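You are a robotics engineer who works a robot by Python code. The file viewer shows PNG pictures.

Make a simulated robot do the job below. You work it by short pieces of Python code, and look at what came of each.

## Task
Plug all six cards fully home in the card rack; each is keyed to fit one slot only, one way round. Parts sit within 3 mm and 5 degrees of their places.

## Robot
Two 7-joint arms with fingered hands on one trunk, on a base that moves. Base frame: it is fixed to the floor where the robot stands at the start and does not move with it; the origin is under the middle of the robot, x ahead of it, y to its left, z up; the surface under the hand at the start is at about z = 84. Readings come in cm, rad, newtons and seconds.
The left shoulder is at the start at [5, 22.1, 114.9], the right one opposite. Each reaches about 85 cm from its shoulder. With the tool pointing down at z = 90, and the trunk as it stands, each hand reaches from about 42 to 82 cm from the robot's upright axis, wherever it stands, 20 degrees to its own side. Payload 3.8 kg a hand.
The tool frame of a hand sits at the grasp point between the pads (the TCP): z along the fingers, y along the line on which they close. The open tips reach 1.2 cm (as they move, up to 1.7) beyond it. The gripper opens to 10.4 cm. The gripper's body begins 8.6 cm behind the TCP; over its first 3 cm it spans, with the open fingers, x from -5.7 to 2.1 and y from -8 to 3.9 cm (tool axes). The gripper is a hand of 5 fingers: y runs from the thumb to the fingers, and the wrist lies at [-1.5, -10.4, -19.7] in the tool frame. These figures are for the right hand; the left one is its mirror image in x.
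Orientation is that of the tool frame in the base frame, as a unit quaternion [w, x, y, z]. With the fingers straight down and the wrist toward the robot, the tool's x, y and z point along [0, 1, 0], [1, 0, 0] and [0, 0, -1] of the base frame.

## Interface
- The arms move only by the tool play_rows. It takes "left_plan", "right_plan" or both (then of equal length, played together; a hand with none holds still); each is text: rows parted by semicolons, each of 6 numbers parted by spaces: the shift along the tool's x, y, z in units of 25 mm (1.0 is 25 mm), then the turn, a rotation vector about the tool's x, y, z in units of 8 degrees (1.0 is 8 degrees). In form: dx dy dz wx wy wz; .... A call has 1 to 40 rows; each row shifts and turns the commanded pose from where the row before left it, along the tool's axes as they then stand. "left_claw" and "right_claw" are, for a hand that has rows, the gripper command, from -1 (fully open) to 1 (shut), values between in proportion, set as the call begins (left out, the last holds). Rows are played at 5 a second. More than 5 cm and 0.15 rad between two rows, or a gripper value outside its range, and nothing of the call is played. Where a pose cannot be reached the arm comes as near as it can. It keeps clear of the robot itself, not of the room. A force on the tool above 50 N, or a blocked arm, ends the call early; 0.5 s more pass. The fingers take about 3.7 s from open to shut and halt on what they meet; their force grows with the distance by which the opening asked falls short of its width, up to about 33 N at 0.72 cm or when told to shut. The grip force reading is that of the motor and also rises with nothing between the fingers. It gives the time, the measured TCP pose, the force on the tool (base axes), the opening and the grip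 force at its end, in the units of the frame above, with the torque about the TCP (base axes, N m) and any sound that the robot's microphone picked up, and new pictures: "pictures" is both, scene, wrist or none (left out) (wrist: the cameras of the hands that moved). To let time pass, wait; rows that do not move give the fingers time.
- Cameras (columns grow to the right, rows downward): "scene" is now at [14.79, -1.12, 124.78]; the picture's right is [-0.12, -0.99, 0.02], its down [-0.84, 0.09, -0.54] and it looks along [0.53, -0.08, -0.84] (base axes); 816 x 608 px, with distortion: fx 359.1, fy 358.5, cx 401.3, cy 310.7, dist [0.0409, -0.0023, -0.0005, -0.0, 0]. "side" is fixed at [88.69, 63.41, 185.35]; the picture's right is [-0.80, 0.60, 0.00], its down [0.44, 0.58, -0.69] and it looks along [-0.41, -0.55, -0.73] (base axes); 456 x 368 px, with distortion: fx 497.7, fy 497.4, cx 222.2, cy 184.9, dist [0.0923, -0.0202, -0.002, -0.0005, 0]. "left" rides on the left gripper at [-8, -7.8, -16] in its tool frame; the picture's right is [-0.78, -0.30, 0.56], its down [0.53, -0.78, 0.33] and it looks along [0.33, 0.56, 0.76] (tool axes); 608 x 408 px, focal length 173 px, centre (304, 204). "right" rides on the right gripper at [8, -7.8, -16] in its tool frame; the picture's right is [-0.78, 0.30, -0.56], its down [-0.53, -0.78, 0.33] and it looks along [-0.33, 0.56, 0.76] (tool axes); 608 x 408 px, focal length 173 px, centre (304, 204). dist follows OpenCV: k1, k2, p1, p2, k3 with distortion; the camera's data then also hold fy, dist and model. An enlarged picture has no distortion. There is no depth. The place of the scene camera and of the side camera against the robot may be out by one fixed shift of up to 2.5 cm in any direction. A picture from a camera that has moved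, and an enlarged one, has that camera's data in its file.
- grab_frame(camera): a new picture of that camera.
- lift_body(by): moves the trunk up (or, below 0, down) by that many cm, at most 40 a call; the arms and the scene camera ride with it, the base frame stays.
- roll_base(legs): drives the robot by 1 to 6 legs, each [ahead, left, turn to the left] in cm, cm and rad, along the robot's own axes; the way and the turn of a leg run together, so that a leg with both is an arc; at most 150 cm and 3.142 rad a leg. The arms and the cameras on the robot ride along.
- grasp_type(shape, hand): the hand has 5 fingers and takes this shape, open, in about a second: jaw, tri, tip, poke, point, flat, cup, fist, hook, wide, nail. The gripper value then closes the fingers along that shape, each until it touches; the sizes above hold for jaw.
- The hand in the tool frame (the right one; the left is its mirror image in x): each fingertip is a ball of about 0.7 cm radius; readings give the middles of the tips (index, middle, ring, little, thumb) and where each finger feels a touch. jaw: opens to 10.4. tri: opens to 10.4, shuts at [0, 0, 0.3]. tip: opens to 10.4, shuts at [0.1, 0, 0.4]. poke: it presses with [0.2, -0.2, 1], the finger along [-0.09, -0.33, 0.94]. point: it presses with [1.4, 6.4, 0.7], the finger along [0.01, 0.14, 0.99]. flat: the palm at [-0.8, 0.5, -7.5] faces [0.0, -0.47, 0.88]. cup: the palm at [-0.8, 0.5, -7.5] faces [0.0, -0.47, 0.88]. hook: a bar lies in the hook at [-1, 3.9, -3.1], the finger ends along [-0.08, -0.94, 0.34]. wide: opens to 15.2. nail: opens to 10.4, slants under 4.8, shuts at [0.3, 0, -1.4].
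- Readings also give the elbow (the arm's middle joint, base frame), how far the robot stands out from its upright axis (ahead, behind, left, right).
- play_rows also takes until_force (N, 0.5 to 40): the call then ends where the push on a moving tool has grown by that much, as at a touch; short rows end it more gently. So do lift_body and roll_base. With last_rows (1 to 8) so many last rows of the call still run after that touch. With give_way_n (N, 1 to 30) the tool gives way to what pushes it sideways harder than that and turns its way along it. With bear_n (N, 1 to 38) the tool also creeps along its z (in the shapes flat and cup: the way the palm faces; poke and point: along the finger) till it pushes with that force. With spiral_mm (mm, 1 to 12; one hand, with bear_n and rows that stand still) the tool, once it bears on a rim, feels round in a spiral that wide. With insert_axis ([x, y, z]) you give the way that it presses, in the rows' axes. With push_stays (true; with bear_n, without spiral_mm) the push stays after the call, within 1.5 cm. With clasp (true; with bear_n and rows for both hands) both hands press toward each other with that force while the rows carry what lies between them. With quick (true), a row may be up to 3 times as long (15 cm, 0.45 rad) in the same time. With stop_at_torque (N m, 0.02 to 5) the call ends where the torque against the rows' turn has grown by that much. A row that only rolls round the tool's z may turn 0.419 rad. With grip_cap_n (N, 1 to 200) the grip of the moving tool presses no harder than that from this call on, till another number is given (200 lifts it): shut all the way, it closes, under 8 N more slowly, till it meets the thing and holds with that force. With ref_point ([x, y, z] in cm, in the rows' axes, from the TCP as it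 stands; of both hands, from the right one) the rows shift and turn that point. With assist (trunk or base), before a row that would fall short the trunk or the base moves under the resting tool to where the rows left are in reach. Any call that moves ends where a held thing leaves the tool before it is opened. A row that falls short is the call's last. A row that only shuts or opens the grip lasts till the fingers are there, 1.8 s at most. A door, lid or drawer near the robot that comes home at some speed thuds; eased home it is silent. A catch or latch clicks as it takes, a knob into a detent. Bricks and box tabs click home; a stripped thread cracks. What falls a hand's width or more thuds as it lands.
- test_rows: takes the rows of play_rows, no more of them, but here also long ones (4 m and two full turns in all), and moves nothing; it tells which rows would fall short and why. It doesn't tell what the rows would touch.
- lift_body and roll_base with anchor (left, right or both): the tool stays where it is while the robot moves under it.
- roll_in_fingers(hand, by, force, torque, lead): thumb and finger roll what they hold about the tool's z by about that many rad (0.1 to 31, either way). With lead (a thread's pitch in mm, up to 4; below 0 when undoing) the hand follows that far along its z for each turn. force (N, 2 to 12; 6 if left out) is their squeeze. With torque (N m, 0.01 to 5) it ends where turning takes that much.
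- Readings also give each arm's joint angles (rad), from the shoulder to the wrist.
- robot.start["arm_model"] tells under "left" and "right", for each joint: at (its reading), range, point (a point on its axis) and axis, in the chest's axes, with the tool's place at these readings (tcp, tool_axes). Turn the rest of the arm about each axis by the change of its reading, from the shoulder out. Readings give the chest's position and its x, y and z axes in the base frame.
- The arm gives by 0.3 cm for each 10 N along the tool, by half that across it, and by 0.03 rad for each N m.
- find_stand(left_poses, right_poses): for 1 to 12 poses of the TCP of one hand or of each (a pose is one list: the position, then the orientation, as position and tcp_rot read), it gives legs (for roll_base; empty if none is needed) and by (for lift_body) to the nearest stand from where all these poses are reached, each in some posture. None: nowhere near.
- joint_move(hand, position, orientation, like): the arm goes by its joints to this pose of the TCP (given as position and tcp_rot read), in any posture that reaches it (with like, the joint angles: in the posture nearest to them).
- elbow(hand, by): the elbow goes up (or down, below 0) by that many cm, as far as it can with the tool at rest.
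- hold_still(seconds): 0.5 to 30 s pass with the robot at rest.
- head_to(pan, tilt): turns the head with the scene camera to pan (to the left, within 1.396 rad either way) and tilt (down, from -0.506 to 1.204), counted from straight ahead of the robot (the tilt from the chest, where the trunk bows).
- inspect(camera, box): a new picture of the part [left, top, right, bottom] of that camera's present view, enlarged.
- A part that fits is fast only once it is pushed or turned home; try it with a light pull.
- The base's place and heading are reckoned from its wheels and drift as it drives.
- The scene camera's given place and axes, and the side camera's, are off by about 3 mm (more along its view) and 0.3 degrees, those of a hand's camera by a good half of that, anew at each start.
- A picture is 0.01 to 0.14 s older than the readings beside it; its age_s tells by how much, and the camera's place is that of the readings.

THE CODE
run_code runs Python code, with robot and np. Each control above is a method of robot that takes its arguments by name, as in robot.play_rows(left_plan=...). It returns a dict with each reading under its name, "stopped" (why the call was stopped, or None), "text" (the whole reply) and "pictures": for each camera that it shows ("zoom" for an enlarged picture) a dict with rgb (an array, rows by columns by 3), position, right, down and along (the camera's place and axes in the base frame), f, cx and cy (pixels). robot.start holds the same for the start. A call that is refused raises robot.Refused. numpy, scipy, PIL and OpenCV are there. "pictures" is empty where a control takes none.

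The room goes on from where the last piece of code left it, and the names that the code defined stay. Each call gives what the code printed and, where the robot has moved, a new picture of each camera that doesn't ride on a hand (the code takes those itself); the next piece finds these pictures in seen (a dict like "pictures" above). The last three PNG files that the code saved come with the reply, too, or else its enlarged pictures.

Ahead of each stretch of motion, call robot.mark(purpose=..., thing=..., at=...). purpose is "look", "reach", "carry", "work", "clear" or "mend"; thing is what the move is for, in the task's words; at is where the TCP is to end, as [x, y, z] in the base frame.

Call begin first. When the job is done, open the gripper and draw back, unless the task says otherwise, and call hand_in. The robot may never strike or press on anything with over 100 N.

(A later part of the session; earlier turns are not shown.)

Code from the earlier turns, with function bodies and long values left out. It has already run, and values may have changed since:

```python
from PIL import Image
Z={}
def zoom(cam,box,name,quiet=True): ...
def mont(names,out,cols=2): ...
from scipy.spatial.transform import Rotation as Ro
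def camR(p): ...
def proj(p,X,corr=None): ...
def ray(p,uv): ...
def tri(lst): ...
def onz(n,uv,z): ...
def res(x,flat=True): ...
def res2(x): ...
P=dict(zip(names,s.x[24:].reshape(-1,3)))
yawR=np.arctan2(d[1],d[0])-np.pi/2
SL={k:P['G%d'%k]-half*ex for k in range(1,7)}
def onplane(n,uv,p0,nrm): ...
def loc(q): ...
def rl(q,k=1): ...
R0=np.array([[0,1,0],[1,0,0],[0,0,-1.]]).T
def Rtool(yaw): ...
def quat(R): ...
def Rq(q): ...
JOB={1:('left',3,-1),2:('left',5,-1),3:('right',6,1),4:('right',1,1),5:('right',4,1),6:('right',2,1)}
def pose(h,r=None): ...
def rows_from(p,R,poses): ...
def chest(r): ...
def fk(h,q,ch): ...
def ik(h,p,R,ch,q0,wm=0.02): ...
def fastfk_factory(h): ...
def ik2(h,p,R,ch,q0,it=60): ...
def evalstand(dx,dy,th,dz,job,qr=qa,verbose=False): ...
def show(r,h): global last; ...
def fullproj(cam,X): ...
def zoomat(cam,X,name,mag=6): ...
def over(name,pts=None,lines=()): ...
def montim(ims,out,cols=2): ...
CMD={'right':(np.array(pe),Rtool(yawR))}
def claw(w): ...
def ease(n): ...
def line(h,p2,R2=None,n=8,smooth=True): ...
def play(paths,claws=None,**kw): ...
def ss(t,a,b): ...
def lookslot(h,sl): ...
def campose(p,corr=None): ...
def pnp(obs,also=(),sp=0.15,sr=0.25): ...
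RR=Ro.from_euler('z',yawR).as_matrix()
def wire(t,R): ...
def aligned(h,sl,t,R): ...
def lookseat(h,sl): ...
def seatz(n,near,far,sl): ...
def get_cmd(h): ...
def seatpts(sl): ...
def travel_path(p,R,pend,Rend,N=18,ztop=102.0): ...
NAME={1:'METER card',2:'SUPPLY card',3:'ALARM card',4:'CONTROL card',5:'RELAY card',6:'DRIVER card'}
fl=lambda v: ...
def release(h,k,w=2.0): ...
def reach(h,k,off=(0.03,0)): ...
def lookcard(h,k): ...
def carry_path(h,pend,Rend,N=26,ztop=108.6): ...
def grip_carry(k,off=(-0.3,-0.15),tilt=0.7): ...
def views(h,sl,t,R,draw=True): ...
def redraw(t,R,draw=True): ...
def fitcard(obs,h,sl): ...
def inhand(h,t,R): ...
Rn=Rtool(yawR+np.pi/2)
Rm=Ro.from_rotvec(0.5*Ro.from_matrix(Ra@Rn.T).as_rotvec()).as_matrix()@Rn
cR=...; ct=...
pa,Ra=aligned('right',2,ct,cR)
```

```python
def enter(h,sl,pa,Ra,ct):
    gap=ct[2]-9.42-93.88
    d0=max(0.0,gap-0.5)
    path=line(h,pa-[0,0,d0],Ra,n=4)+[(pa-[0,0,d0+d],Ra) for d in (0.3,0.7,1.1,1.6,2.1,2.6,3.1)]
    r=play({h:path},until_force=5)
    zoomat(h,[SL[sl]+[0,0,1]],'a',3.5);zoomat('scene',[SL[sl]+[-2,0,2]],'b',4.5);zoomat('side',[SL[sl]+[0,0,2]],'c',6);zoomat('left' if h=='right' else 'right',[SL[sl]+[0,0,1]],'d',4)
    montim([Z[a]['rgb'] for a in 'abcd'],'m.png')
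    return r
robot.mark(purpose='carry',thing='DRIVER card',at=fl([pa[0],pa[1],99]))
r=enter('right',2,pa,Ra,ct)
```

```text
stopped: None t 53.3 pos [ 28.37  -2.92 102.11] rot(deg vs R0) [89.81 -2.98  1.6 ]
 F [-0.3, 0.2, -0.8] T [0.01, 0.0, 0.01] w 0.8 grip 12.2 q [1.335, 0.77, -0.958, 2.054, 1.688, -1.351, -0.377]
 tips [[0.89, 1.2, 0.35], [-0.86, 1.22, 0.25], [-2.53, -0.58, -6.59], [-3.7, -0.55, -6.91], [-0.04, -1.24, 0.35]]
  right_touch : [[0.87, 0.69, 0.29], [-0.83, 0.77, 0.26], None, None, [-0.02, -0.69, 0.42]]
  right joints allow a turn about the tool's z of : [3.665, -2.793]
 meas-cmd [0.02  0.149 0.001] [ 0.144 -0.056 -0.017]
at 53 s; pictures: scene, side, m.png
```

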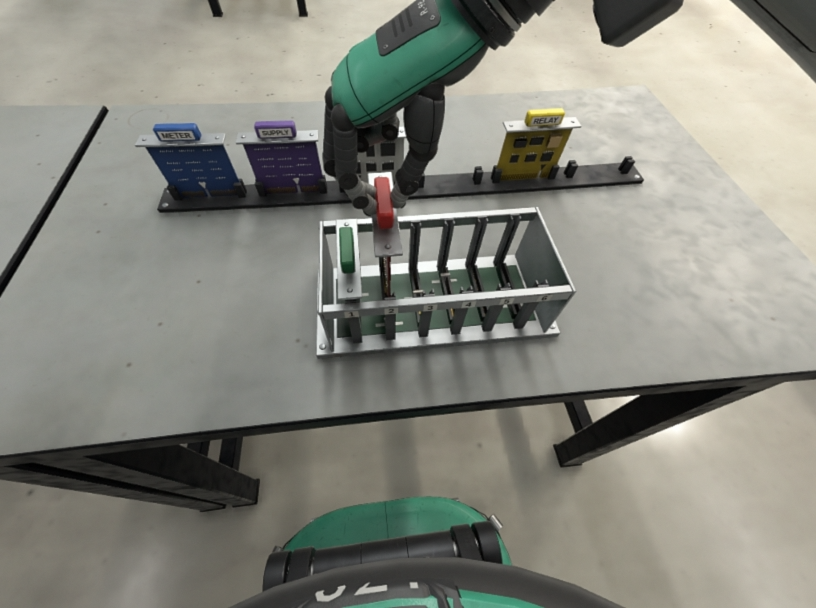

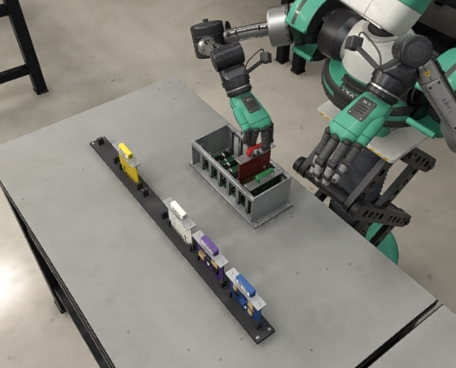

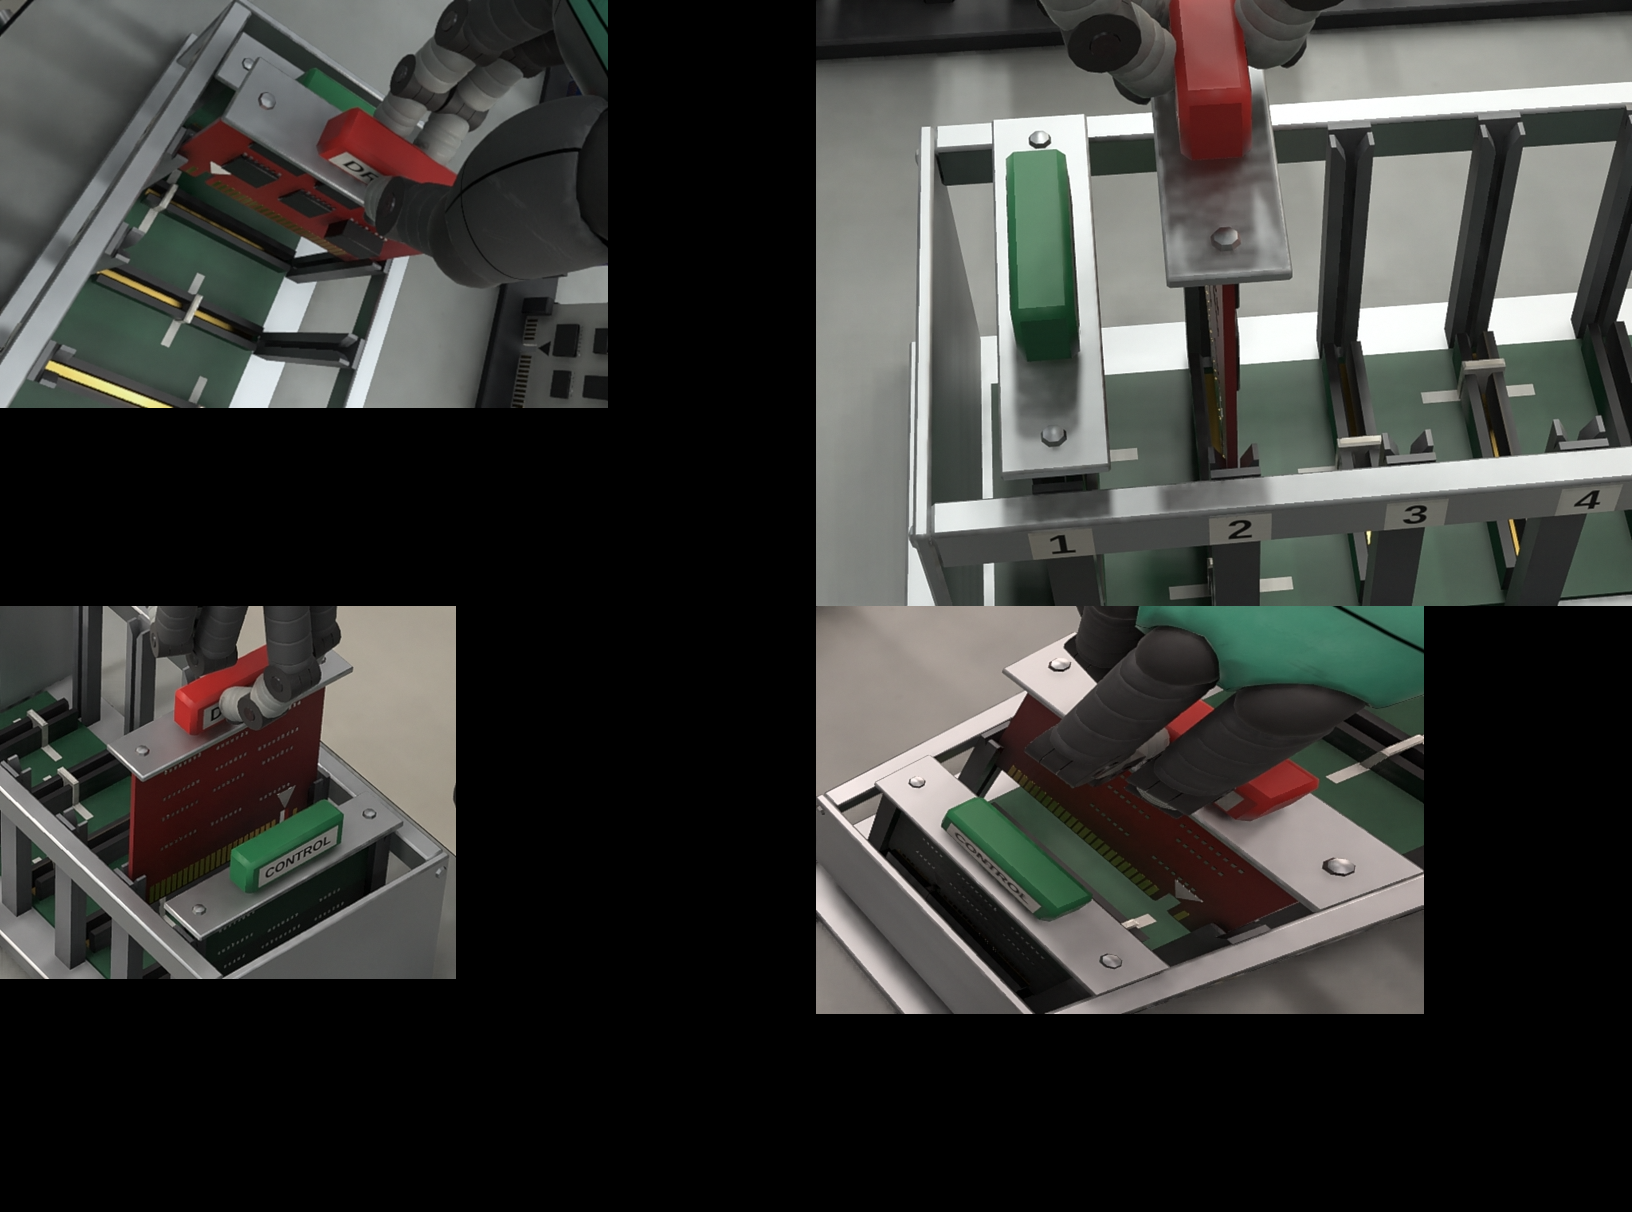

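```python
def press(k,zend=94.7,dy=0.0,dx=0.0):
    h,sl,sg=JOB[k]; p,R=CMD[h]
    robot.mark(purpose='work',thing=NAME[k],at=fl([p[0],p[1],96.2]))
    zs=list(np.arange(p[2]-0.48,97.0,-0.48)); zs+=list(np.linspace(zs[-1],zend,9)[1:])
    r=play({h:[(np.array([p[0]+dx,p[1]+dy,z]),R) for z in zs]},until_force=33,grip_cap_n=28)
    seatview(h,sl)
    return r
def seatview(h,sl):
    zoomat(h,[SL[sl]+[0,0,0]],'a',3.5);zoomat('scene',[SL[sl]+[0,0,0.5]],'b',5);zoomat('side',[SL[sl]+[0,0,0]],'c',6)
    pts={k:v for k,v in P.items() if k[0]=='S'}
    montim([Z['a']['rgb'],over('b',pts),over('c',pts)],'m.png')
r=press(6)
```

```text
stopped: None t 57.4 pos [28.21 -3.02 95.92] rot(deg vs R0) [90.07 -3.55  2.3 ]
 F [-3.5, -4.9, 28.0] T [0.05, -0.03, 0.11] w 0.86 grip 28.5 q [1.201, 0.81, -1.009, 2.082, 1.583, -1.241, -0.452]
 tips [[0.71, 1.15, 0.3], [-1.01, 1.11, 0.29], [-2.49, -0.39, -6.66], [-3.65, -0.53, -7.08], [-0.11, -1.08, 0.3]]
  right_touch : [[0.67, 0.69, 0.22], [-1.08, 0.72, 0.24], None, None, [-0.09, -0.75, 0.24]]
  right joints allow a turn about the tool's z of : [2.967, -2.793]
  heard : snap
 meas-cmd [-0.14   0.049  1.22 ] [ 0.826 -0.636  0.223]
at 57 s; pictures: scene, side, m.png
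```

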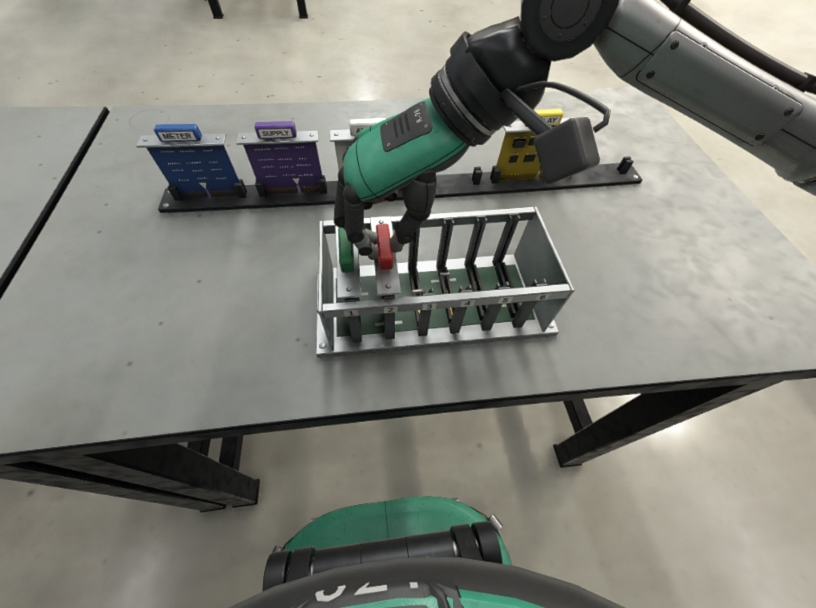

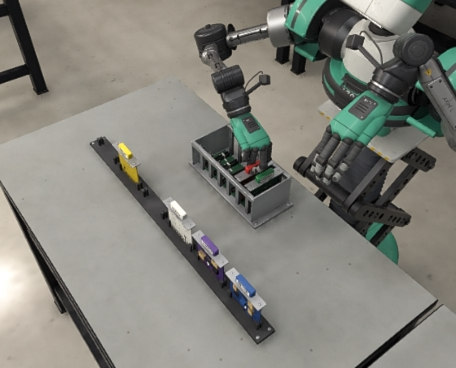

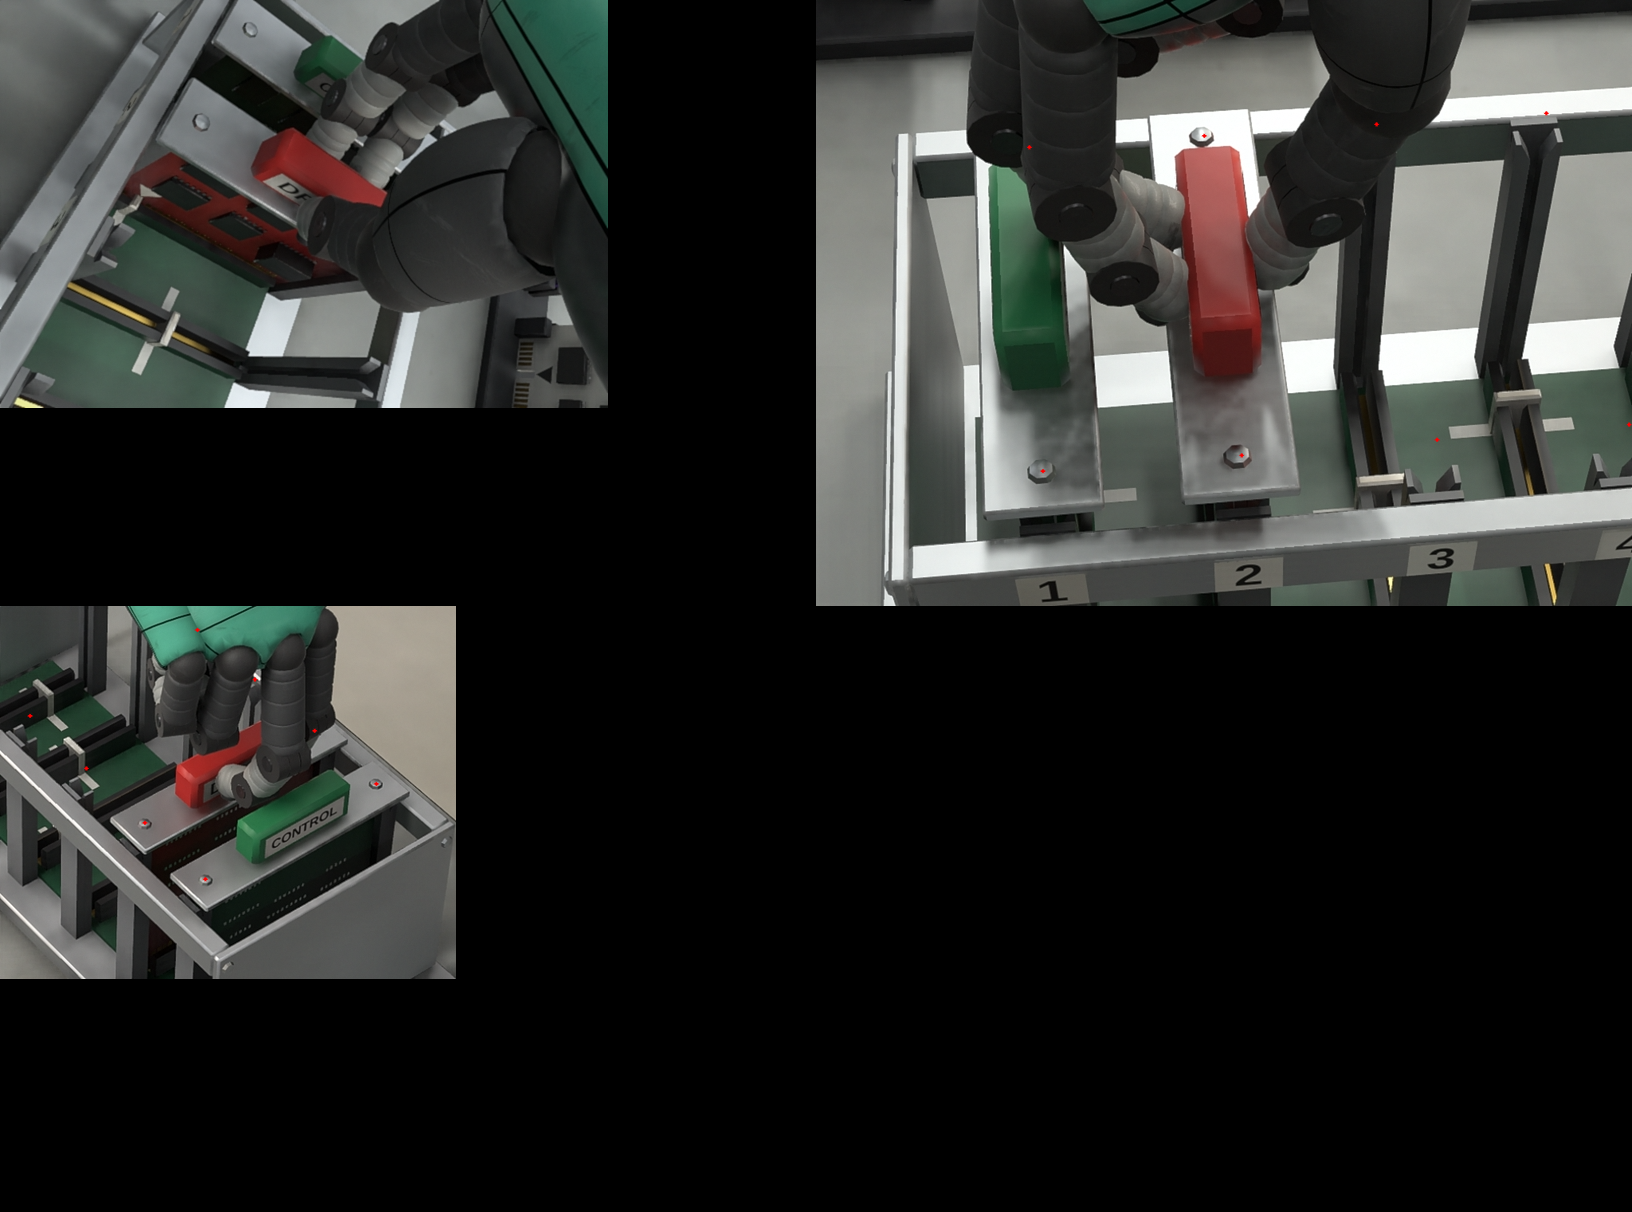

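```python
def pull(h):
    p,R=CMD[h]; z0=pose(h)[0][2]
    r=play({h:line(h,[p[0],p[1],z0+0.36],n=4)})
    ok=(not r['stopped']) and r[h+'_contact_force'][2]<-2.5 and pose(h)[0][2]-z0<0.33
    print('PULL ok' if ok else 'PULL?',pose(h)[0][2]-z0)
    return ok
if pull('right'):
    r=release('right',6,1.9)
    if not r['stopped'] and r['right_gripper_width']>1.5:
        r=reach('right',5)
    lookcard('right',5)
else: seatview('right',2)
```

```text
stopped: None t 58.5 pos [28.3  -3.01 96.21] rot(deg vs R0) [89.81 -2.87  1.6 ]
 F [-2.4, -1.0, -1.4] T [0.01, 0.02, 0.11] w 0.78 grip 27.9 q [1.236, 0.813, -1.028, 2.082, 1.606, -1.246, -0.438]
 tips [[0.71, 1.15, 0.3], [-1.21, 1.2, 0.28], [-2.49, -0.39, -6.66], [-3.65, -0.53, -7.08], [-0.11, -1.08, 0.3]]
  right_touch : [[0.7, 0.82, 0.27], [-1.17, 0.76, 0.28], None, None, [-0.09, -0.6, 0.31]]
  right joints allow a turn about the tool's z of : [2.967, -2.793]
 meas-cmd [-0.05   0.059 -0.07 ] [ 0.144  0.058 -0.015]
PULL? 0.28999999999999204
at 58 s; pictures: scene, side, m.png
```

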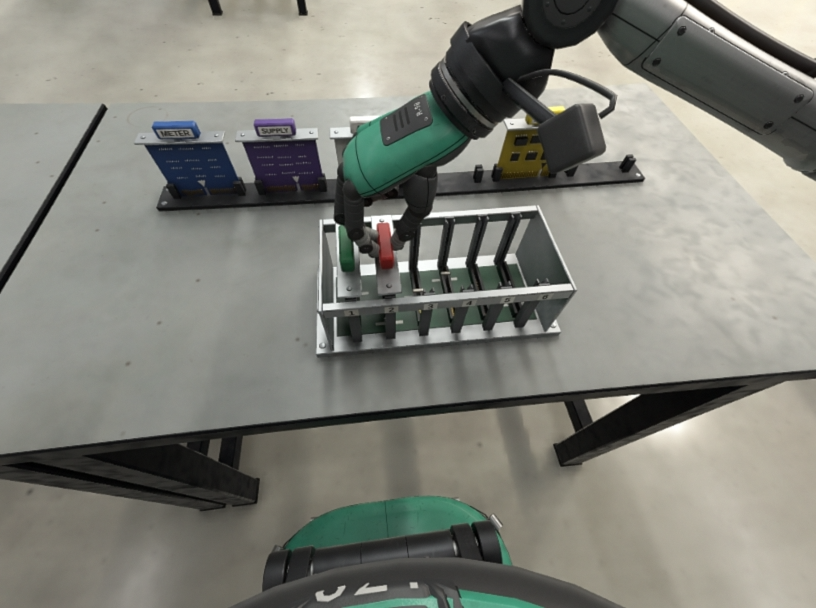

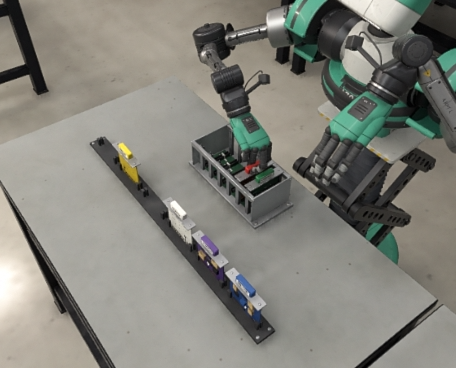

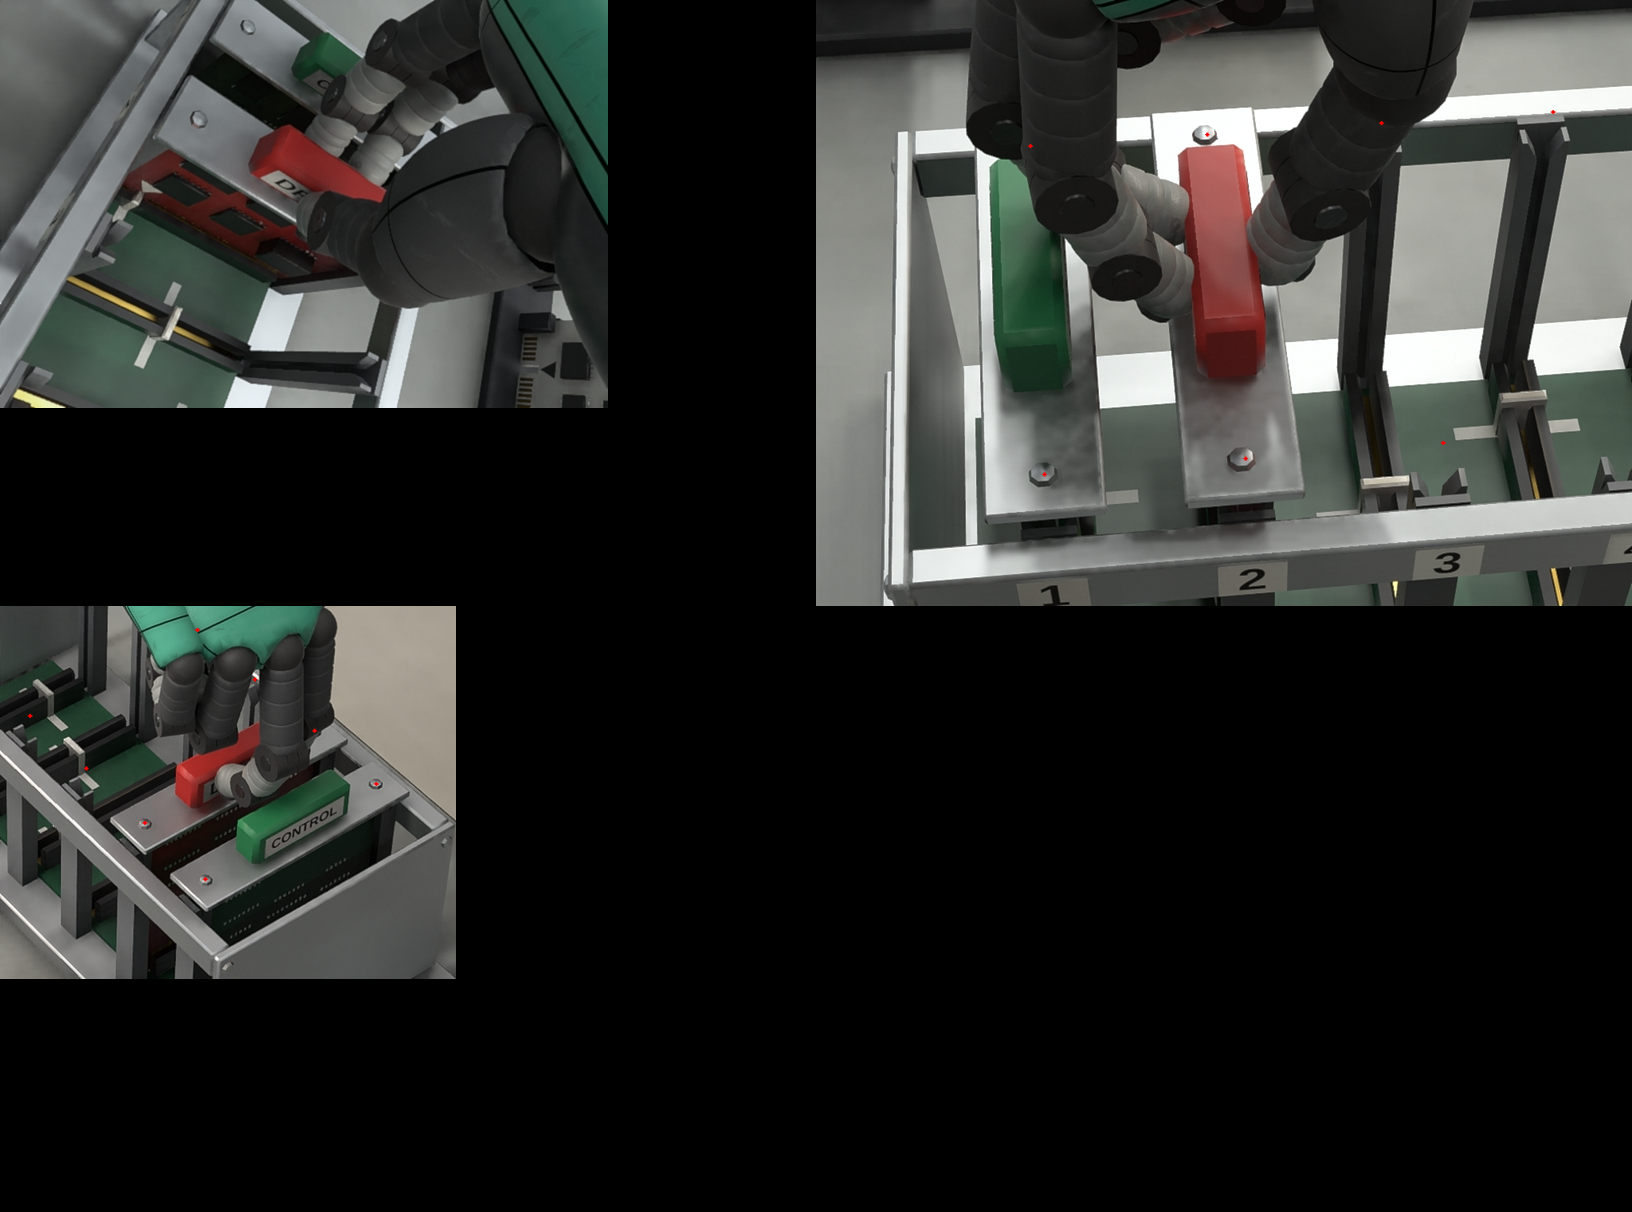

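```python
def pull(h,up=0.56,n=4):
    p,R=CMD[h]; z0=pose(h)[0][2]
    r=play({h:line(h,[p[0],p[1],z0+up],n=n)})
    ok=(not r['stopped']) and r[h+'_contact_force'][2]<-3 and pose(h)[0][2]<z0+up-0.05 and 'heard' not in r
    print('PULL ok' if ok else 'PULL?',pose(h)[0][2]-z0)
    return ok
if pull('right',0.32,1):
    r=release('right',6,1.9)
    if not r['stopped'] and r['right_gripper_width']>1.5:
        r=reach('right',5)
    lookcard('right',5)
else: seatview('right',2)
```

```text
stopped: None t 59.1 pos [28.31 -3.03 96.25] rot(deg vs R0) [89.81 -2.75  1.6 ]
 F [-2.6, 1.4, -6.8] T [0.0, 0.02, 0.14] w 0.77 grip 28.3 q [1.237, 0.812, -1.028, 2.08, 1.606, -1.25, -0.438]
 tips [[0.71, 1.15, 0.3], [-1.21, 1.2, 0.28], [-2.49, -0.39, -6.66], [-3.65, -0.53, -7.08], [-0.11, -1.08, 0.3]]
  right_touch : [[0.66, 0.85, 0.25], [-1.22, 0.82, 0.28], None, None, [-0.19, -0.6, 0.27]]
  right joints allow a turn about the tool's z of : [2.967, -2.793]
 meas-cmd [-0.04   0.039 -0.28 ] [ 0.144  0.173 -0.014]
PULL ok 0.04000000000000625
stopped: None t 61.1 pos [28.35 -3.02 99.56] rot(deg vs R0) [89.7  -2.87  1.6 ]
 F [-0.2, 0.6, -0.6] T [-0.02, 0.0, 0.02] w 2.1 grip 0.1 q [1.293, 0.792, -0.988, 2.072, 1.651, -1.304, -0.401]
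 tips [[0.83, 1.53, 0.42], [-0.93, 1.6, 0.39], [-2.52, -0.73, -5.7], [-3.64, -0.79, -6.29], [-0.02, -1.87, 0.28]]
  right joints allow a turn about the tool's z of : [3.665, -2.793]
 meas-cmd [-0.     0.049  0.06 ] [ 0.147  0.06  -0.13 ]
stopped: None t 66.2 pos [ 51.37 -28.04  95.68] rot(deg vs R0) [-0.49  0.   -0.  ]
 F [0.7, -0.3, 0.0] T [0.03, 0.01, -0.02] w 3.31 grip 0.0 q [1.333, 0.922, -1.042, 1.555, 0.997, -1.234, 0.578]
 tips [[0.94, 2.26, 0.34], [-0.89, 2.3, 0.4], [-2.51, -0.72, -5.58], [-3.59, -0.82, -6.21], [0.02, -2.39, 0.3]]
  right joints allow a turn about the tool's z of : [1.92, -1.571]
 meas-cmd [0.018 0.005 0.03 ] [0.    0.    0.084]
at 66 s; pictures: scene, side, m.png
```

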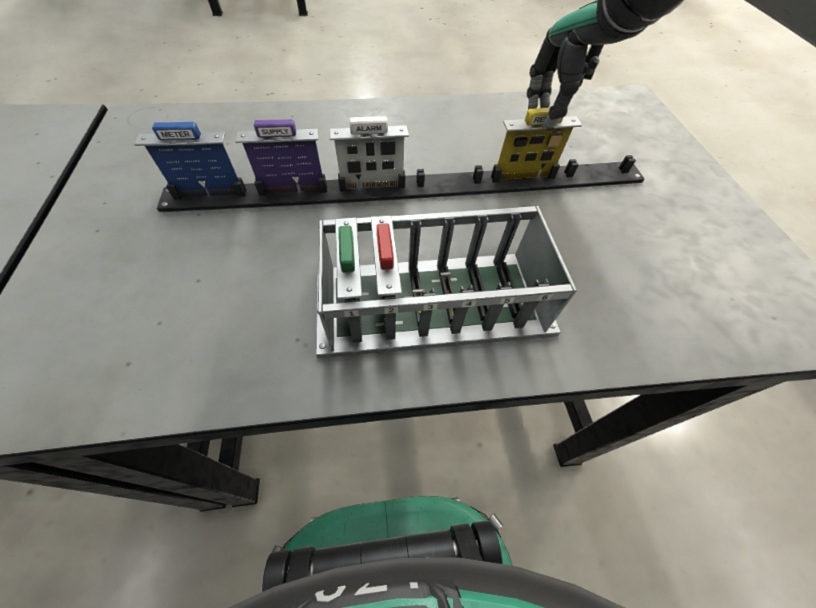

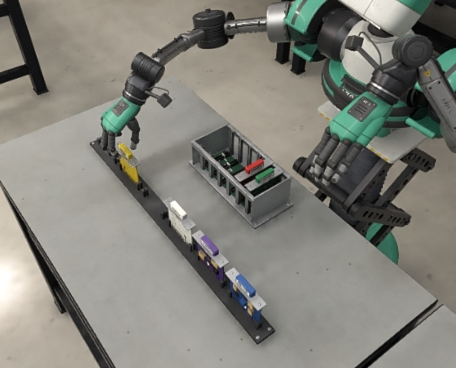

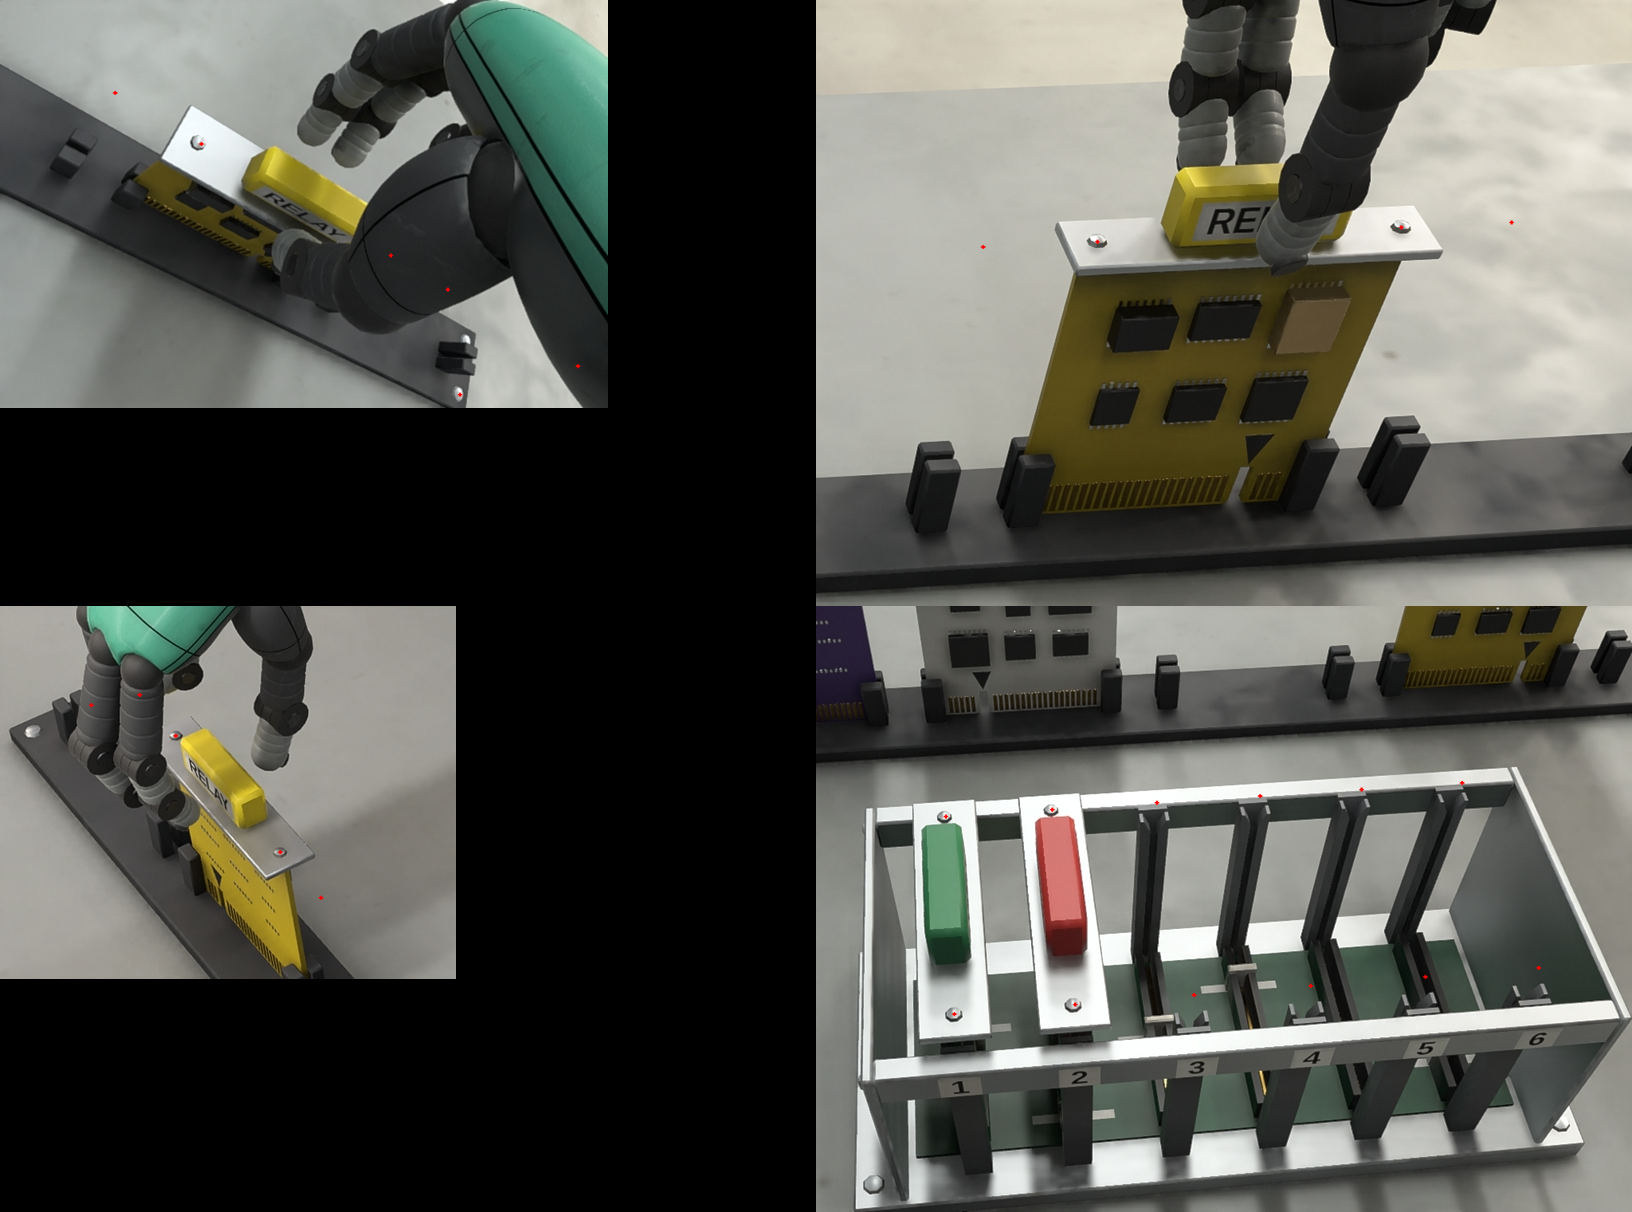

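```python
def grip_carry(k,off=(-0.15,-0.08),tilt=0.3):
    h,sl,sg=JOB[k]
    r=play({h:[CMD[h]]},{h:1.0},grip_cap_n=12)
    tc=r.get(h+'_touch')
    if r['stopped'] or not tc or sum(a is not None for a in tc)<3 or r[h+'_finger_force']<8: print('GRIP?'); return False
    pe=[SL[sl][0]+off[0],SL[sl][1]+off[1],105.7]
    robot.mark(purpose='carry',thing=NAME[k],at=fl([pe[0],pe[1],102.0]))
    r=play({h:carry_path(h,pe,Ro.from_euler('x',tilt,degrees=True).as_matrix()@Rtool(yawR+sg*np.pi/2))})
    return not r['stopped']
if grip_carry(5): views('right',4,None,None,False)
```

```text
stopped: None t 68.1 pos [ 51.38 -28.05  95.7 ] rot(deg vs R0) [-0.49 -0.08  0.08]
 F [0.3, -0.4, 1.0] T [0.02, 0.0, -0.01] w 0.98 grip 12.0 q [1.333, 0.922, -1.042, 1.553, 0.997, -1.232, 0.578]
 tips [[0.88, 1.15, 0.39], [-1.0, 1.12, 0.35], [-2.46, -0.64, -6.09], [-3.63, -0.81, -6.7], [0.02, -1.29, 0.31]]
  left_mean force : [-0.3, 0.02, -0.01]
  right_mean force : [-0.06, -0.14, 0.09]
  right_touch : [[0.92, 0.65, 0.42], [-0.91, 0.51, 0.42], None, None, [-0.03, -0.78, 0.27]]
  right joints allow a turn about the tool's z of : [1.92, -1.571]
 meas-cmd [ 0.028 -0.005  0.05 ] [ 0.081 -0.081  0.084]
stopped: None t 73.9 pos [ 28.41 -10.97 105.68] rot(deg vs R0) [89.31  0.11  0.69]
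 F [0.3, -0.1, -1.5] T [0.0, -0.04, -0.02] w 0.99 grip 11.9 q [1.306, 0.915, -0.785, 2.016, 1.871, -1.511, -0.485]
 tips [[0.88, 1.15, 0.39], [-0.84, 1.13, 0.44], [-2.49, -0.42, -6.63], [-3.63, -0.58, -7.11], [0.02, -1.29, 0.31]]
  right_touch : [[0.85, 0.64, 0.39], [-0.8, 0.66, 0.42], None, None, [0.03, -0.79, 0.28]]
  right joints allow a turn about the tool's z of : [3.84, -2.618]
 meas-cmd [ 0.066  0.016 -0.02 ] [ 0.388  0.111 -0.117]
at 74 s; pictures: scene, side, m.png, m2.png
```

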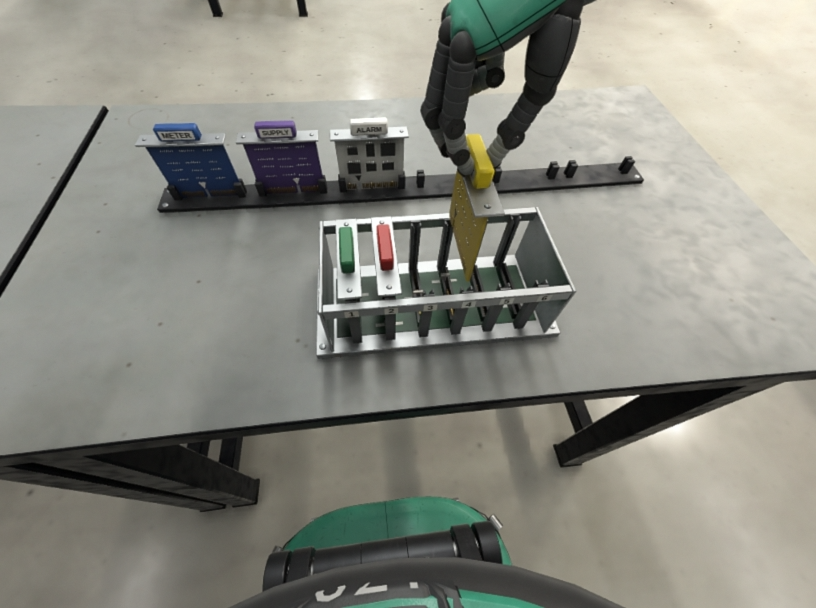

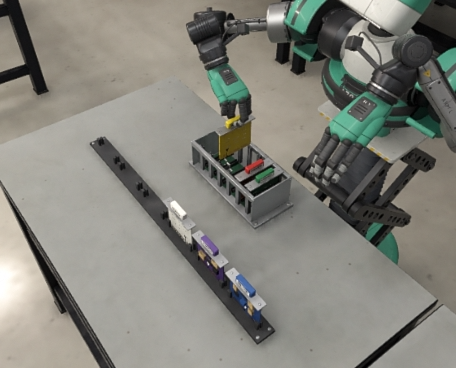

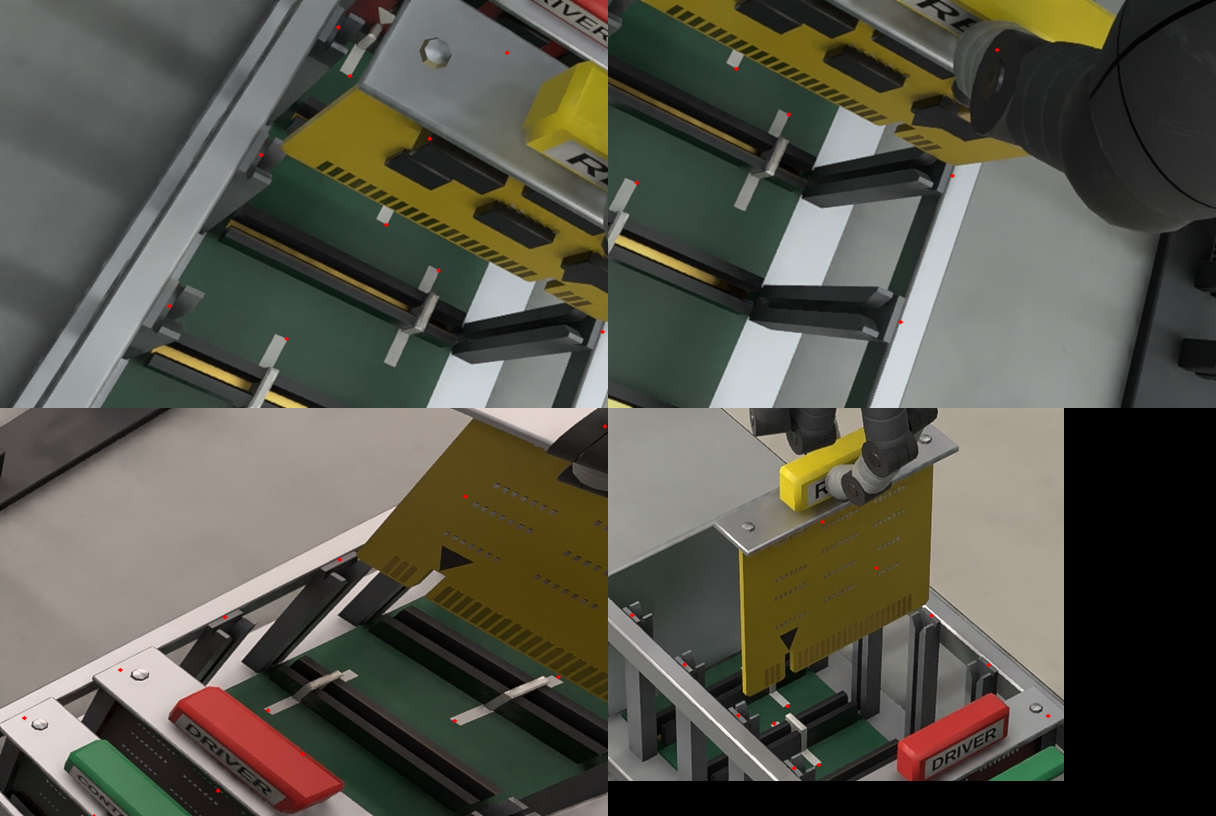

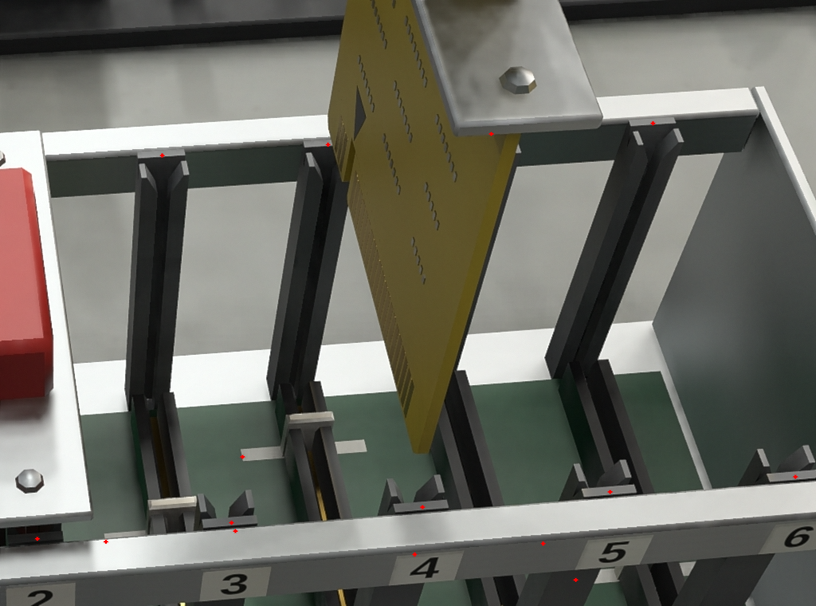

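```python
pnp({'A':{'N4':(253,150),'N5':(162,302),'M4l':(433,268),'M5l':(280,337),'M3r':(381,222),'M2r':(345,72)},'B':{'G5':(286,318),'M4l':(175,112),'M5l':(23,181),'M3r':(123,66)}})
ct,cR=fitcard({'A':{'sn':(435,52),'nuR':(281,146)},'B':{'fuR':(353,164)},'C':{'fuL':(357,147)},'D':{'sf':(141,118),'sn':(318,30),'fuL':(139,285),'nuL':(321,191)},'E':{'sn':(518,79),'nu0':(422,452),'fuL':(329,113)}},'right',4)
pa,Ra=aligned('right',4,ct,cR); print(pa,np.degrees(Ro.from_matrix(Ra@R0.T).as_euler('zyx')))
inhand('right',ct,cR)
redraw(ct,cR)
```

```text
pnp right rms 0.62 max 1.24 [0.104 0.173 0.204] [ 0.203 -0.075  0.047] base shift [ 0.178 -0.059 -0.024]
A sn [ 3.2 -1.1] | A nuR [ 0.4 -0.9] | B fuR [-0.7 -0. ] | C fuL [-0.1 -2.6] | D sf [-0.4  0.7] | D sn [-0.3  1. ] | D fuL [ 0.1 -0.1] | D nuL [ 0.5 -0.8] | E sn [2.7 2.2] | E nu0 [ 0.7 -0.5] | E fuL [-0.6 -0.2] | 
card top [  0.14    0.04  104.268] rot [ 0.573  0.831 -0.252]
bottom near [-4.996  0.157 94.922] far [ 5.003  0.113 94.777]
[ 28.184 -11.012 105.697] [89.682 -0.825 -0.279]
in hand: top [-0.227  0.089  1.413] rot [0.115 0.712 0.14 ]
at 74 s; pictures: m.png, m2.png
```

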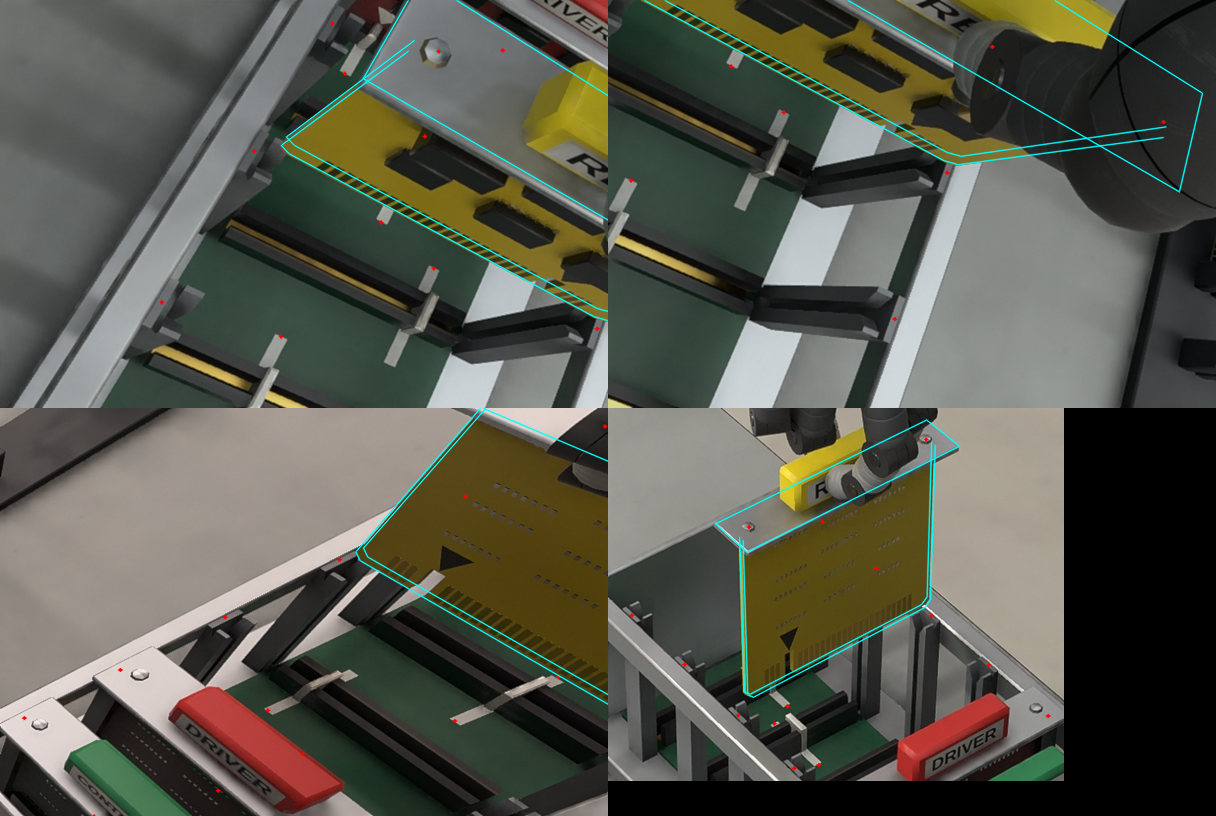

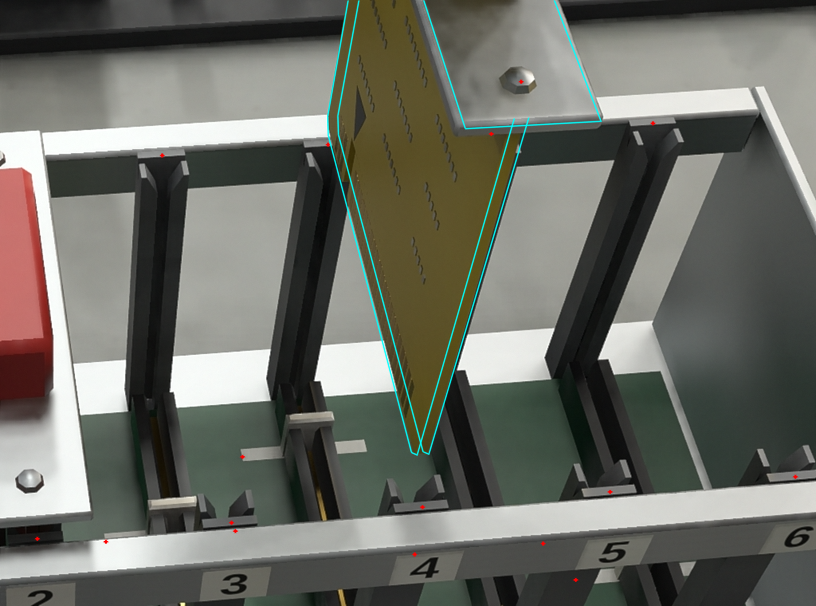

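```python
def aligned(h,sl,t,R):
    p,Rc=CMD[h]; pm,Rm=pose(h)
    p=0.4*p+0.6*pm; Rc=Ro.from_rotvec(0.6*Ro.from_matrix(Rm@Rc.T).as_rotvec()).as_matrix()@Rc
    dR=RR@R.T; t2=np.array([SL[sl][0],SL[sl][1],t[2]])
    return t2+dR@(p-t), dR@Rc
def insert(k,ct,cR,zend=94.8):
    h,sl,sg=JOB[k]; pa,Ra=aligned(h,sl,ct,cR)
    r=enter(h,sl,pa,Ra,ct)
    Image.open('m.png').save('m_enter.png')
    if r['stopped'] or np.linalg.norm(r[h+'_contact_force'])>3.5: print('ENTER?'); return r
    return press(k,zend)
r=insert(5,ct,cR)
```

```text
stopped: None t 76.7 pos [ 28.1  -10.99 102.01] rot(deg vs R0) [89.43 -0.92 -0.  ]
 F [0.2, -0.4, 0.5] T [0.04, -0.04, 0.01] w 0.99 grip 12.3 q [1.248, 0.969, -0.833, 2.07, 1.826, -1.431, -0.527]
 tips [[0.88, 1.15, 0.39], [-0.89, 1.07, 0.42], [-2.49, -0.42, -6.63], [-3.63, -0.58, -7.11], [0.02, -1.29, 0.31]]
  right_touch : [[0.96, 0.62, 0.38], [-0.89, 0.63, 0.4], None, None, [0.0, -0.84, 0.31]]
  right joints allow a turn about the tool's z of : [3.84, -2.618]
 meas-cmd [-0.123  0.012 -0.107] [ 0.045 -0.159 -0.188]
stopped: None t 80.6 pos [ 28.08 -10.93  95.93] rot(deg vs R0) [89.43 -1.49  0.22]
 F [-0.5, -1.5, 23.8] T [-0.07, 0.04, -0.01] w 0.86 grip 28.0 q [1.11, 1.004, -0.876, 2.096, 1.728, -1.316, -0.606]
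 tips [[0.68, 0.93, 0.34], [-0.73, 1.0, 0.26], [-2.49, -0.42, -6.63], [-3.63, -0.58, -7.11], [-0.03, -1.18, 0.2]]
  right_touch : [[0.46, 0.55, 0.27], [-0.72, 0.7, 0.24], None, None, [-0.02, -0.86, 0.24]]
  right joints allow a turn about the tool's z of : [3.665, -2.793]
  heard : snap
 meas-cmd [-0.143  0.072  1.13 ] [ 0.272 -0.733 -0.186]
at 81 s; pictures: scene, side, m_enter.png, m.png
```

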